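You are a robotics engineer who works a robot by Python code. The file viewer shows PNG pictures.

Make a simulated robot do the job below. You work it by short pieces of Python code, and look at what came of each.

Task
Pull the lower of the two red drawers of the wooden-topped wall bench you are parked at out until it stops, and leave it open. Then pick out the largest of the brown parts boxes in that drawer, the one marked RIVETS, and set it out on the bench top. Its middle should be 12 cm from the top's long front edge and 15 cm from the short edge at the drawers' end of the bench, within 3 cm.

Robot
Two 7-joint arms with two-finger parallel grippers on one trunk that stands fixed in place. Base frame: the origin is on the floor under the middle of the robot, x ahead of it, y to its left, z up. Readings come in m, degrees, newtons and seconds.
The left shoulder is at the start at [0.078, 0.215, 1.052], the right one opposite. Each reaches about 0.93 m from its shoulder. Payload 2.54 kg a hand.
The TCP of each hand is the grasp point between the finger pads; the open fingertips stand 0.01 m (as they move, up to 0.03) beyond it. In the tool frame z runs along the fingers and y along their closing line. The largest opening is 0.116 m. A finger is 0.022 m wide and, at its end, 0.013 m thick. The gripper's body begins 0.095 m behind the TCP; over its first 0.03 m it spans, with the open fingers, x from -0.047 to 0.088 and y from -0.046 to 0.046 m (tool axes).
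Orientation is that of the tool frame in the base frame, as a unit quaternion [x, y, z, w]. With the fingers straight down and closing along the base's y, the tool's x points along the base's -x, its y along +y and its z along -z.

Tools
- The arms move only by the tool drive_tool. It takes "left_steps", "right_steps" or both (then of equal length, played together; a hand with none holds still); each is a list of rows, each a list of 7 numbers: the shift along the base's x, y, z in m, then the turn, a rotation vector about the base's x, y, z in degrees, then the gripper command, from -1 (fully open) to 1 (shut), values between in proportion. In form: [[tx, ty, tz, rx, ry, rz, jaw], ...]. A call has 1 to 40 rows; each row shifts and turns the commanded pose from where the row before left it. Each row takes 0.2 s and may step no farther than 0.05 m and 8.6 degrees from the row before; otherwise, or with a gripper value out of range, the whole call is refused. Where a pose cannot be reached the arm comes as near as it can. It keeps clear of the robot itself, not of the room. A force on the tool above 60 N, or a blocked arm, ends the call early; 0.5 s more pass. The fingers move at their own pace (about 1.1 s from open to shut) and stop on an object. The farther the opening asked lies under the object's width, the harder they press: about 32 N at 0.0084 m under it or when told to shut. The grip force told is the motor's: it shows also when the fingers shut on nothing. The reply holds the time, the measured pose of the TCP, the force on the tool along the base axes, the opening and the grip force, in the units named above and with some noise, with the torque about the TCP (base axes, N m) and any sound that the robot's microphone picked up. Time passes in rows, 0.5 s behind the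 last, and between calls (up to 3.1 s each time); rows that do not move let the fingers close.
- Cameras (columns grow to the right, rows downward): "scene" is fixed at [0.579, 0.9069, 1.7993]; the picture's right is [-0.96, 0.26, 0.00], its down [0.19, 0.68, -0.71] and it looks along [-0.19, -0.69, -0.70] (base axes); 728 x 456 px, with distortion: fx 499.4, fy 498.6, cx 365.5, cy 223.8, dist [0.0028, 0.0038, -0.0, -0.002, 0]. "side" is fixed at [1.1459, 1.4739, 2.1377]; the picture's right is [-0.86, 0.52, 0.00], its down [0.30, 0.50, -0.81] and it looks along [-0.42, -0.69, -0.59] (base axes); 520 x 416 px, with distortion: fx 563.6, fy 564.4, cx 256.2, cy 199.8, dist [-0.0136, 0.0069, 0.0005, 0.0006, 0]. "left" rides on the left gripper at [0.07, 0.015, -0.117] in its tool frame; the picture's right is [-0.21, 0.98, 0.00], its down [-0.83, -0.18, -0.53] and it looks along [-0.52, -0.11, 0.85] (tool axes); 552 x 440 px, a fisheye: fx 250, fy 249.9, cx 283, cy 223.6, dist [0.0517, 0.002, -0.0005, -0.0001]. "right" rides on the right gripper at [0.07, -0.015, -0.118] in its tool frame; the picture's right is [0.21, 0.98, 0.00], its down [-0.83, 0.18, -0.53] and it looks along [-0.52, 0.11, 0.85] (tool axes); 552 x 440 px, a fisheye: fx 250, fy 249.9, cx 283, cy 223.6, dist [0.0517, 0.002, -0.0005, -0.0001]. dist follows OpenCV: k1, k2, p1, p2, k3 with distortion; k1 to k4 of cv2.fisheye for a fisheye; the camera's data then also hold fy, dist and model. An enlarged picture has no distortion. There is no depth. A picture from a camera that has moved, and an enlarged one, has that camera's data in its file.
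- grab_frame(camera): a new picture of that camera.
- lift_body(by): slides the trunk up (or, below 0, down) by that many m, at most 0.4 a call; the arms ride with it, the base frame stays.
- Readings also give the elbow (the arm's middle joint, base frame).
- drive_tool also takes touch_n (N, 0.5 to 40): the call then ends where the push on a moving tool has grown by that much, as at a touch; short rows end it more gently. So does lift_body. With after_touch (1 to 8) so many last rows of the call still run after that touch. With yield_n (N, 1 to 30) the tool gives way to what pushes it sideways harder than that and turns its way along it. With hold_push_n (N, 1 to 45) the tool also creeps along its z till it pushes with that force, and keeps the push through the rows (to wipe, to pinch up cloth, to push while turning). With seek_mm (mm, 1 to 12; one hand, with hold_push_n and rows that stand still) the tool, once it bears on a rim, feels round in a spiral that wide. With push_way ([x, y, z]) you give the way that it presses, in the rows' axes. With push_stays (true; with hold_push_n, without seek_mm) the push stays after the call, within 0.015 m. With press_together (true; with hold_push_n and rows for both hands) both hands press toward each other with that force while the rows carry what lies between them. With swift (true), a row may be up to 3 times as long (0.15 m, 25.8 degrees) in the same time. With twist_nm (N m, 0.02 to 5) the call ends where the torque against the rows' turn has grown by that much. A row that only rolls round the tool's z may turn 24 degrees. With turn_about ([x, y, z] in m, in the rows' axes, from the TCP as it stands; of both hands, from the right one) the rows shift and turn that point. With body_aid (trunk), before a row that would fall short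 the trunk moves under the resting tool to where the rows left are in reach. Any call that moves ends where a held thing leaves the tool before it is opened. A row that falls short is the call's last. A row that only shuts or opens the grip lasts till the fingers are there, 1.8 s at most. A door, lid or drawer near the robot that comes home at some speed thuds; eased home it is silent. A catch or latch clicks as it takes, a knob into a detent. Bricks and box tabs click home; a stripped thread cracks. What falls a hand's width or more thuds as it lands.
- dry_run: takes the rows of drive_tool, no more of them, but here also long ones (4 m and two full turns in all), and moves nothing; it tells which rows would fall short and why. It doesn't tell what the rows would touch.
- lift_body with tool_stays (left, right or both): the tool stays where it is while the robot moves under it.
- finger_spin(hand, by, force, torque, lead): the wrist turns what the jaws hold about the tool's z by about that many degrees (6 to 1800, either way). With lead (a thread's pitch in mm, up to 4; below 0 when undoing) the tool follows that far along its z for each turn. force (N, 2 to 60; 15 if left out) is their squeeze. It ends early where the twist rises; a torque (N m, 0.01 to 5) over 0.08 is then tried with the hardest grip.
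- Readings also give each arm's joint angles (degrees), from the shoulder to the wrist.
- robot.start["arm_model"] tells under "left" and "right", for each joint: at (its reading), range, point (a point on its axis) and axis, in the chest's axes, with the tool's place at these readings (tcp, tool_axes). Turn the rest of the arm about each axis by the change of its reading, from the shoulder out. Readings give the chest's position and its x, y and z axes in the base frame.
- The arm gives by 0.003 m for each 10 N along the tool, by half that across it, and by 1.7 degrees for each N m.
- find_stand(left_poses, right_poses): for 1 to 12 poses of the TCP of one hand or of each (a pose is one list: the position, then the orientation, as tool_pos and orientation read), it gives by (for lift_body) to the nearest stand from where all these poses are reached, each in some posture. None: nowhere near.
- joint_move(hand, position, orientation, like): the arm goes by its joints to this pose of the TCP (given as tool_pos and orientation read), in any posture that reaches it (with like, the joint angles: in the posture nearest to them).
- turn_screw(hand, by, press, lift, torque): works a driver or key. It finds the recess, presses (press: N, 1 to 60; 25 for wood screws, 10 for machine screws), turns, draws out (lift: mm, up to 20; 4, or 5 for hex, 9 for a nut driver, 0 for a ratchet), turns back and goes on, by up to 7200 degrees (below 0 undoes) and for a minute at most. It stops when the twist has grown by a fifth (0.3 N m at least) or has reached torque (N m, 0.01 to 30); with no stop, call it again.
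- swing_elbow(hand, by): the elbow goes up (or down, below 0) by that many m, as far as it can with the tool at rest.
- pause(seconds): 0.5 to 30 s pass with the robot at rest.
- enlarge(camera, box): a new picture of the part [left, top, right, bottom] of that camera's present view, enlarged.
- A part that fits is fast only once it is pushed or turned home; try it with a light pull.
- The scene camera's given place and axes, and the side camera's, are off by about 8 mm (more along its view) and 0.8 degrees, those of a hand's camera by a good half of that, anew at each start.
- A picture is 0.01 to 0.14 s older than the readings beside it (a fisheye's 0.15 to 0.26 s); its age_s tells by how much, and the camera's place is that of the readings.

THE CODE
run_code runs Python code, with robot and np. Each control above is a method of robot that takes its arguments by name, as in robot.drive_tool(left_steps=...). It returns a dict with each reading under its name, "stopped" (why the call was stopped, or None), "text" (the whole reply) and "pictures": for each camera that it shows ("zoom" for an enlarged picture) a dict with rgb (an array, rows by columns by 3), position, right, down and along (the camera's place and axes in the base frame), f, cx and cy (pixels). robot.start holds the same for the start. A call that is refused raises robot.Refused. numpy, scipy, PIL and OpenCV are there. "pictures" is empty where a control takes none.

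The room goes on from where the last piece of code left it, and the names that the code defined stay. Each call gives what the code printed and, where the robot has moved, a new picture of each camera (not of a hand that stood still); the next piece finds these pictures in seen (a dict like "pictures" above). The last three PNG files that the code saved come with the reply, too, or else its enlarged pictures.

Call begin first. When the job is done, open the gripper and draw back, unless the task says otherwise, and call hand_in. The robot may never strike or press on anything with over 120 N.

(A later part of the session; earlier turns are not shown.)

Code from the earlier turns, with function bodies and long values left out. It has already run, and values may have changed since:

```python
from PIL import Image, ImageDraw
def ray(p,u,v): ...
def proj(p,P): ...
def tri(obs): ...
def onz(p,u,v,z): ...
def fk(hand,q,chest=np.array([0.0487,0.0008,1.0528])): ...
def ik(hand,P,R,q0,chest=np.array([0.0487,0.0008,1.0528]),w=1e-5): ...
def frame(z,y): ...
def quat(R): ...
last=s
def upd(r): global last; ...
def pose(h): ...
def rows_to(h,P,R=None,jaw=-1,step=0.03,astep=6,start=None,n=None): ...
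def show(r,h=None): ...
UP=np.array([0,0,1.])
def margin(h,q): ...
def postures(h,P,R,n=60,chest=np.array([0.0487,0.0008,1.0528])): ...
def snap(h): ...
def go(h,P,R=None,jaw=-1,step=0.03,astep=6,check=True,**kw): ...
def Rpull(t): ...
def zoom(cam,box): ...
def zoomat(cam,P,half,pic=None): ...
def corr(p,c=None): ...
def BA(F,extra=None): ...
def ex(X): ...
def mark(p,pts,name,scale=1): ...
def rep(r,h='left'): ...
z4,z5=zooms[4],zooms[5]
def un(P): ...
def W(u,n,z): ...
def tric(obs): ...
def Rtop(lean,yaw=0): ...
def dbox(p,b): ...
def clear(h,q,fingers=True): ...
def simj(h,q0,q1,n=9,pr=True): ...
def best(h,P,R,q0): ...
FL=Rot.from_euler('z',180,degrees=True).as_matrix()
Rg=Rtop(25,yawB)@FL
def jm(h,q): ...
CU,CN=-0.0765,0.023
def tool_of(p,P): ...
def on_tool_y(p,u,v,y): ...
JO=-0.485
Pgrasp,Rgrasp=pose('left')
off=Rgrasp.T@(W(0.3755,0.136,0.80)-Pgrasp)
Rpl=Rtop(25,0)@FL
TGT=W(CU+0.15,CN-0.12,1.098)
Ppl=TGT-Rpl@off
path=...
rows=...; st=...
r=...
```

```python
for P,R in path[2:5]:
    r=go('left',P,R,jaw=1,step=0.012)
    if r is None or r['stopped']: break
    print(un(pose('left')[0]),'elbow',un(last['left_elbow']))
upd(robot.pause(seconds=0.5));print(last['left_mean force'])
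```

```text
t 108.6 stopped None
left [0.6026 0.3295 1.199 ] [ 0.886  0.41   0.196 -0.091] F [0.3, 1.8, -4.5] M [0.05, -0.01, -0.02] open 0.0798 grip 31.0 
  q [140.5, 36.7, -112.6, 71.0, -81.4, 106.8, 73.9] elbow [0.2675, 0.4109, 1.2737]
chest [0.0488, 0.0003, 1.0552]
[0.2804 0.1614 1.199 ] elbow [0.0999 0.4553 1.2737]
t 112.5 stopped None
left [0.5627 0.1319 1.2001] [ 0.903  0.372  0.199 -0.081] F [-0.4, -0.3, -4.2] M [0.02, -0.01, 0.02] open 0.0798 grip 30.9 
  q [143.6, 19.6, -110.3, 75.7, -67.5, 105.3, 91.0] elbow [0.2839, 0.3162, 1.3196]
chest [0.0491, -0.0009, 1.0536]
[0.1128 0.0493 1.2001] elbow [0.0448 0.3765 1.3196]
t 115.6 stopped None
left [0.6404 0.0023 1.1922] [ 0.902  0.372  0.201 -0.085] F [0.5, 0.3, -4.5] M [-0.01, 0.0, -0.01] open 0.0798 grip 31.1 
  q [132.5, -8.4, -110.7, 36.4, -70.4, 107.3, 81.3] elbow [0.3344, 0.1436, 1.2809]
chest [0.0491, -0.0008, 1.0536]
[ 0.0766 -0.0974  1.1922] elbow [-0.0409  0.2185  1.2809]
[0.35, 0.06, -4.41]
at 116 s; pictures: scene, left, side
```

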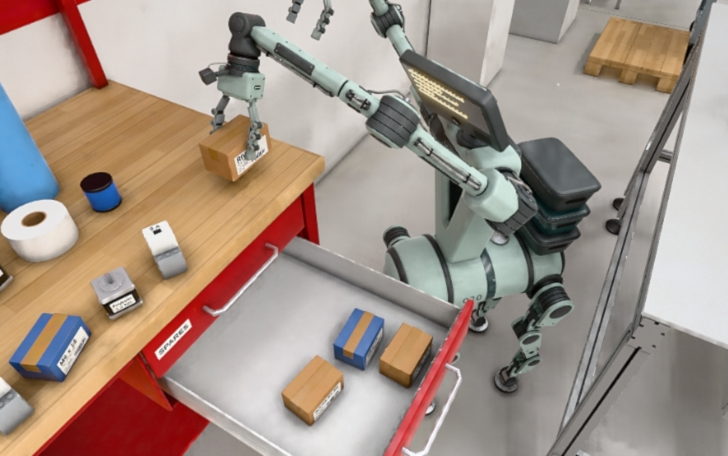

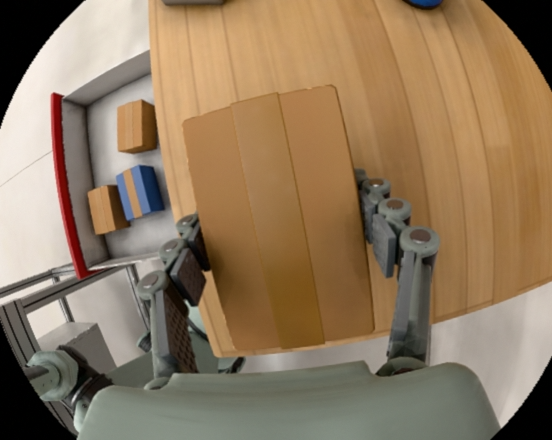

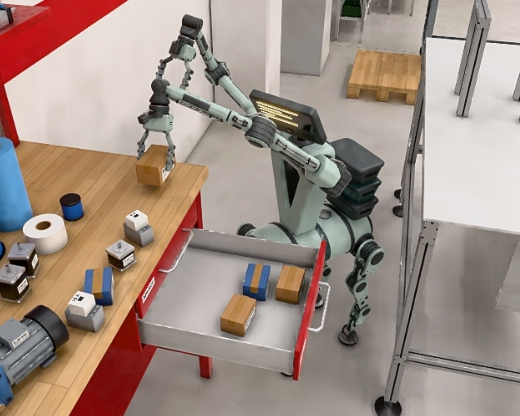

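```python
p=snap('left')
for u,v in((149,20),(152,80),(165,170),(221,357),(440,322),(500,302),(545,285)): print((u,v),un(onz(corr(p),u,v,1.098)))
r=go('left',Ppl+0.015*UP,Rpl,jaw=1,step=0.005,touch_n=4)
if not r['stopped']:
    r=upd(robot.drive_tool(left_steps=[[0,0,-0.0015,0,0,0,1]]*18,touch_n=4));show(r,'left')
r=upd(robot.pause(seconds=0.6));print(r['left_mean force'],r['left_moment'],un(pose('left')[0]))
```

```text
(149, 20) [0.3324 0.0251 1.098 ]
(152, 80) [0.2454 0.0253 1.098 ]
(165, 170) [0.1414 0.0235 1.098 ]
(221, 357) [-0.0748  0.0152  1.098 ]
(440, 322) [-0.0723 -0.235   1.098 ]
(500, 302) [-0.0712 -0.3197  1.098 ]
(545, 285) [-0.0723 -0.4022  1.098 ]
t 117.8 stopped None
left [0.6394 0.0032 1.168 ] [ 0.902  0.372  0.201 -0.085] F [0.2, 0.3, -5.8] M [0.04, -0.02, -0.01] open 0.0798 grip 31.5 
  q [132.0, -5.3, -110.5, 44.3, -70.3, 104.6, 85.9] elbow [0.3416, 0.1656, 1.2828]
chest [0.0491, -0.0009, 1.0536]
t 121.4 stopped stopped in row 16 (left hand): the force on the tool changed by as much as was asked; the commanded pose now lies on the row's line, as far along as the tool got
left [0.639  0.0021 1.1492] [ 0.903  0.371  0.201 -0.084] F [0.3, 0.4, -4.1] M [0.02, -0.01, -0.02] open 0.0798 grip 31.1 
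  q [131.3, -3.8, -110.5, 48.5, -70.5, 102.9, 88.6] elbow [0.3447, 0.1731, 1.2794]
chest [0.0491, -0.0009, 1.0535]
[0.01, 0.03, -4.06] [0.04, 0.0, -0.02] [ 0.0756 -0.0962  1.1497]
at 122 s; pictures: scene, left, side
```

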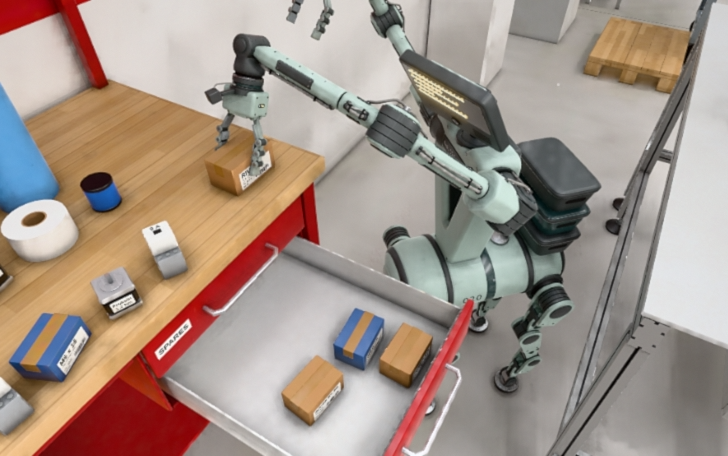

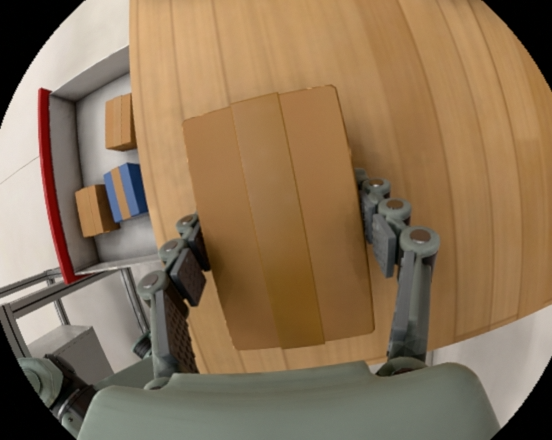

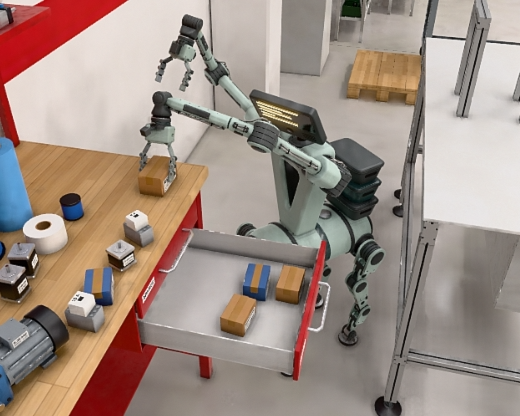

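```python
for i in range(8):
    r=upd(robot.drive_tool(left_steps=[[0,0,-0.0008,0,0,0,1]]+[[0,0,0,0,0,0,1]]*4))
    print(r['left_mean force'],r['left_moment'],un(pose('left')[0]))
    if r['left_mean force'][2]>0: break
```

```text
[0.07, 0.44, -3.06] [-0.04, -0.07, 0.02] [ 0.0751 -0.0962  1.149 ]
[0.19, 0.18, -3.17] [-0.09, 0.03, 0.01] [ 0.0751 -0.0963  1.149 ]
[-0.26, -0.13, -0.49] [-0.2, 0.23, 0.02] [ 0.0751 -0.0964  1.149 ]
[1.77, -0.48, 2.64] [-0.03, -0.02, -0.01] [ 0.0756 -0.0962  1.1503]
at 126 s; pictures: scene, side
```

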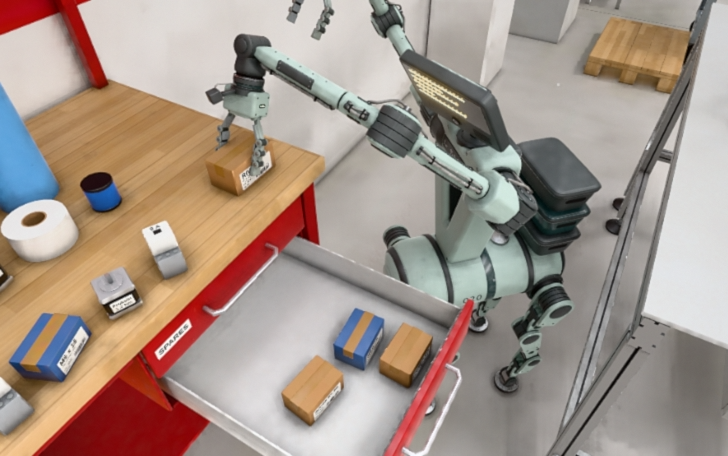

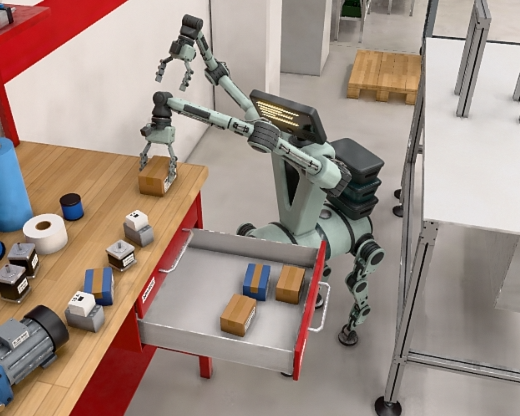

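```python
r=upd(robot.drive_tool(left_steps=[[0,0,0,0,0,0,-0.4],[0,0,0,0,0,0,-1],[0,0,0,0,0,0,-1]]));show(r,'left')
r=go('left',pose('left')[0]-0.075*Rpl[:,2],None,jaw=-1,step=0.008)
if r and not r['stopped']:
    r=go('left',W(0.03,-0.03,1.25),Rtop(30,-10)@FL,jaw=-1,step=0.012)
upd(robot.pause(seconds=0.5));p=snap('left');zc=zoom('left',[110,40,470,400])
zd=zoom('scene',[170,100,340,240]);ze=zoom('side',[110,130,230,230])
```

```text
t 129.2 stopped None
left [0.6377 0.0017 1.1519] [ 0.903  0.371  0.201 -0.083] F [-0.8, -0.1, 0.6] M [0.01, -0.01, 0.02] open 0.1161 grip 0.1 
  q [131.5, -3.9, -110.4, 48.4, -70.5, 103.0, 88.6] elbow [0.3416, 0.1751, 1.2808]
chest [0.0488, -0.0009, 1.0536]
t 131.7 stopped None
left [ 0.616  -0.0198  1.2152] [ 0.903  0.371  0.202 -0.083] F [0.0, 0.2, 1.1] M [0.01, 0.0, 0.0] open 0.1161 grip 0.0 
  q [134.6, -11.6, -108.8, 33.2, -69.9, 110.6, 81.6] elbow [0.3199, 0.1257, 1.2884]
chest [0.0488, -0.0009, 1.0536]
t 134.2 stopped None
left [0.5628 0.0164 1.2498] [ 0.922  0.287  0.246 -0.077] F [0.0, 0.5, -0.5] M [0.02, -0.02, 0.02] open 0.1161 grip 0.0 
  q [143.7, 3.1, -104.4, 60.1, -69.3, 107.3, 83.4] elbow [0.2895, 0.2177, 1.3322]
chest [0.0488, -0.0009, 1.0536]
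zoom 17 left (552, 552, 3) 262.6 260.4 283.8
zoom 18 scene (453, 728, 3) 1615.2 720.3 400.9
zoom 19 side (417, 520, 3) 2351.2 620.0 291.2
at 135 s; pictures: scene, left, side, 176_zoom.png, 177_zoom.png, 178_zoom.png
```

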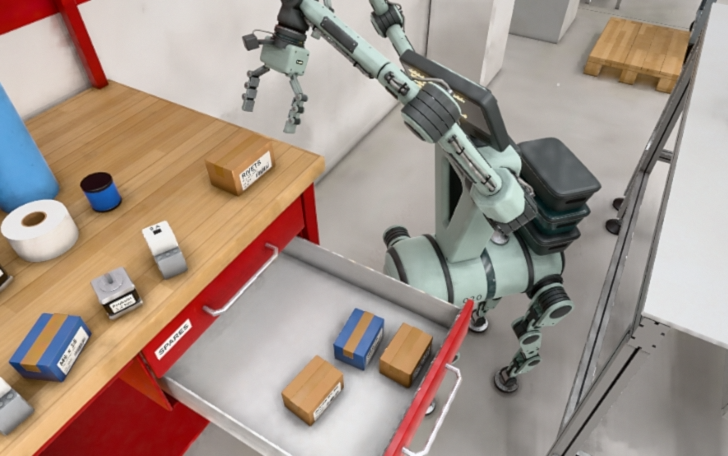

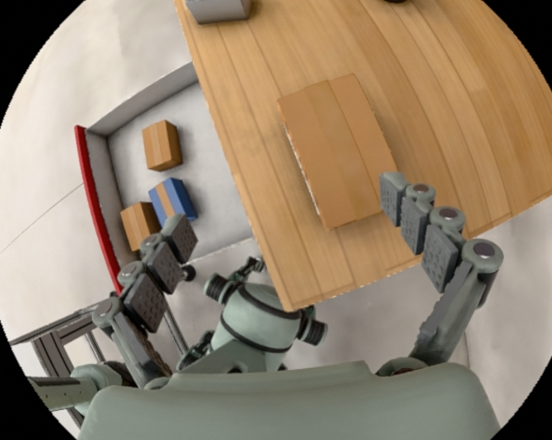

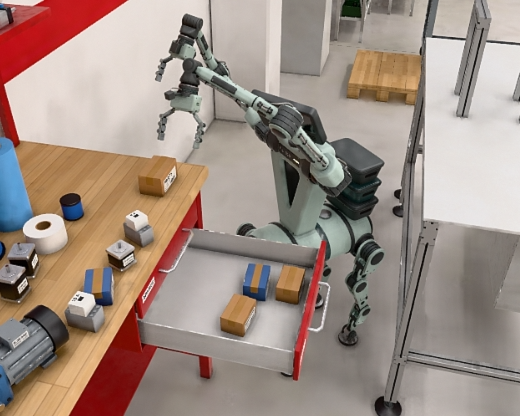

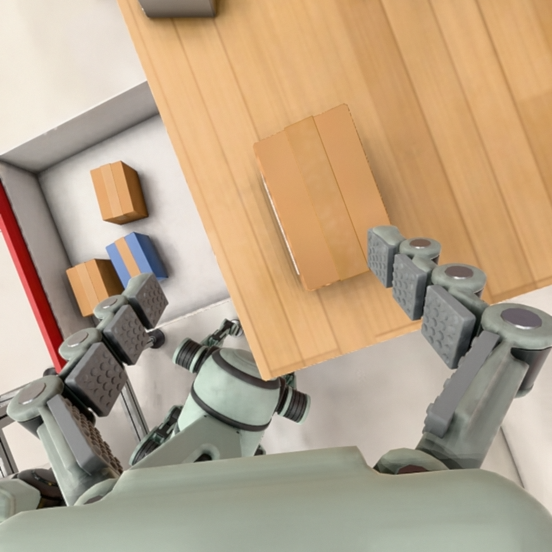

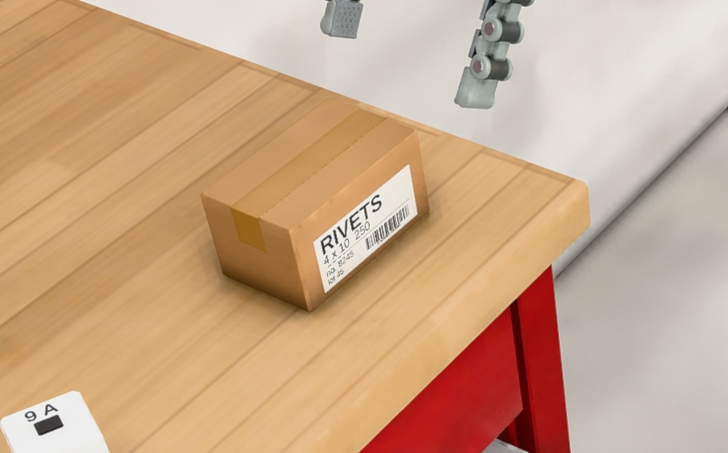

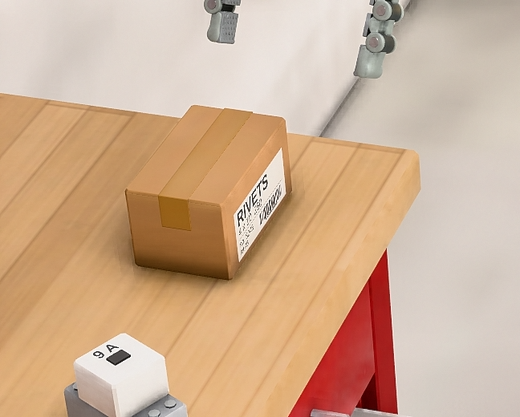

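```python
zt=1.095
q=corr(zc)
b=[un(onz(q,u,v,zt+0.069)) for u,v in((253,144),(347,103),(306,292))];mid=(b[1]+b[2])/2
fe=[un(onz(q,u,v,zt)) for u,v in((118,0),(196,205),(263,379))];se=[un(onz(q,u,v,zt)) for u,v in((265,380),(420,330),(550,286))]
print(b,mid,fe,se)
print('hand cam: from front',np.mean([f[1] for f in fe])-mid[1],'from end',mid[0]-np.mean([f[0] for f in se]))
bb=[un(tric(o)[0]) for o in([(zd,201,195),(ze,125,189)],[(zd,416,129),(ze,286,118)],[(zd,587,183),(ze,418,152)])];print(bb)
m2=(bb[0]+bb[1])/2;print('fixed cams: from front',bb[2][1]-m2[1],'from end',m2[0]-bb[2][0])
r=go('left',W(0.10,0.20,1.25),Rtop(30,0)@FL,jaw=-1,step=0.02)
upd(robot.pause(seconds=1))
zf=zoom('side',[160,240,330,370])
ref=z5['rgb'];Image.fromarray(np.hstack([ref,zf['rgb']])).save('cmp.png')
```

```text
[array([ 0.1379, -0.0569,  1.164 ]), array([ 0.1374, -0.1367,  1.164 ]), array([ 0.0082, -0.0551,  1.164 ])] [ 0.0728 -0.0959  1.164 ] [array([0.3771, 0.0236, 1.095 ]), array([0.1351, 0.0232, 1.095 ]), array([-0.075,  0.022,  1.095])] [array([-0.0768,  0.0202,  1.095 ]), array([-0.0775, -0.1545,  1.095 ]), array([-0.0761, -0.2838,  1.095 ])]
hand cam: from front 0.11882302679759023 from end 0.1495888341085475
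[array([ 0.1327, -0.1362,  1.1666]), array([ 0.0078, -0.0556,  1.1686]), array([-0.0786,  0.0211,  1.0955])]
fixed cams: from front 0.1170393325725356 from end 0.14889016651713535
t 137.8 stopped None
left [0.4463 0.2309 1.2514] [ 0.892  0.37   0.239 -0.097] F [0.1, 0.0, 0.3] M [0.02, 0.02, 0.0] open 0.1161 grip 0.0 
  q [157.2, 37.4, -107.2, 94.9, -67.2, 115.1, 92.0] elbow [0.1959, 0.4123, 1.3178]
chest [0.0489, -0.0011, 1.0534]
zoom 20 side (417, 520, 3) 1722.0 294.2 -112.8
at 139 s; pictures: scene, left, side, cmp.png
```

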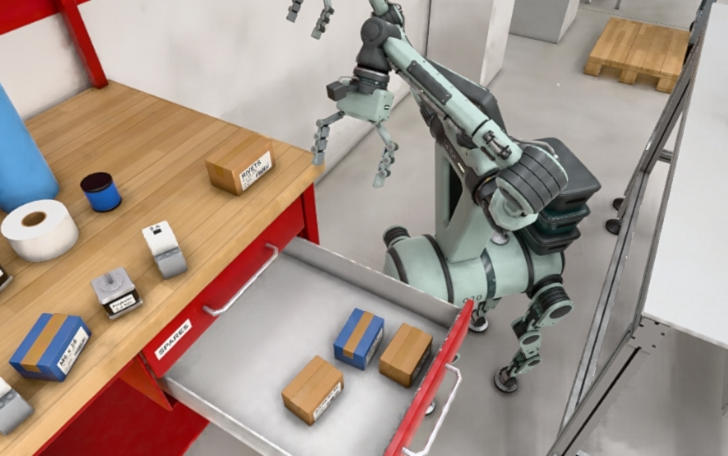

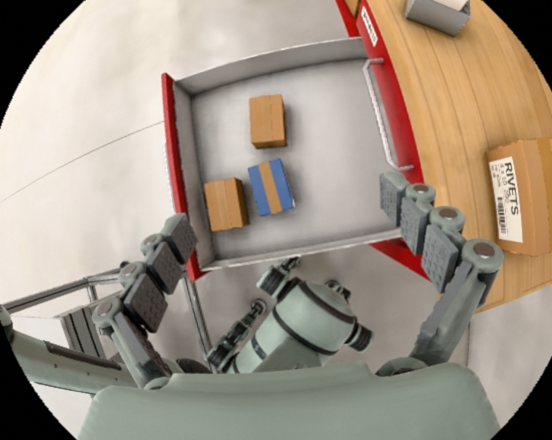

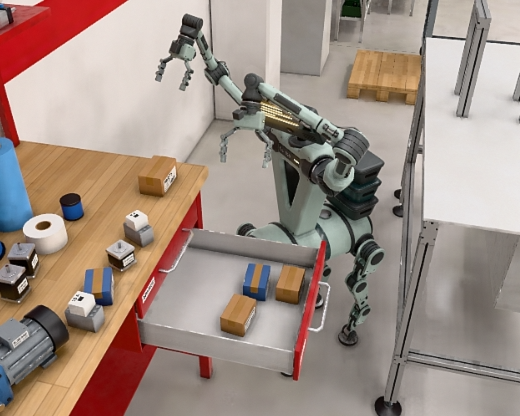

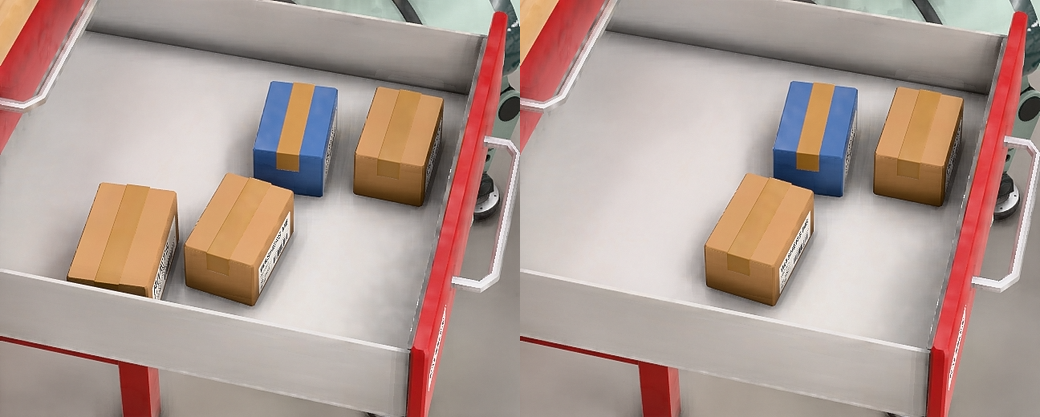

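Request:
hand_in()

```text
Handed in.
```

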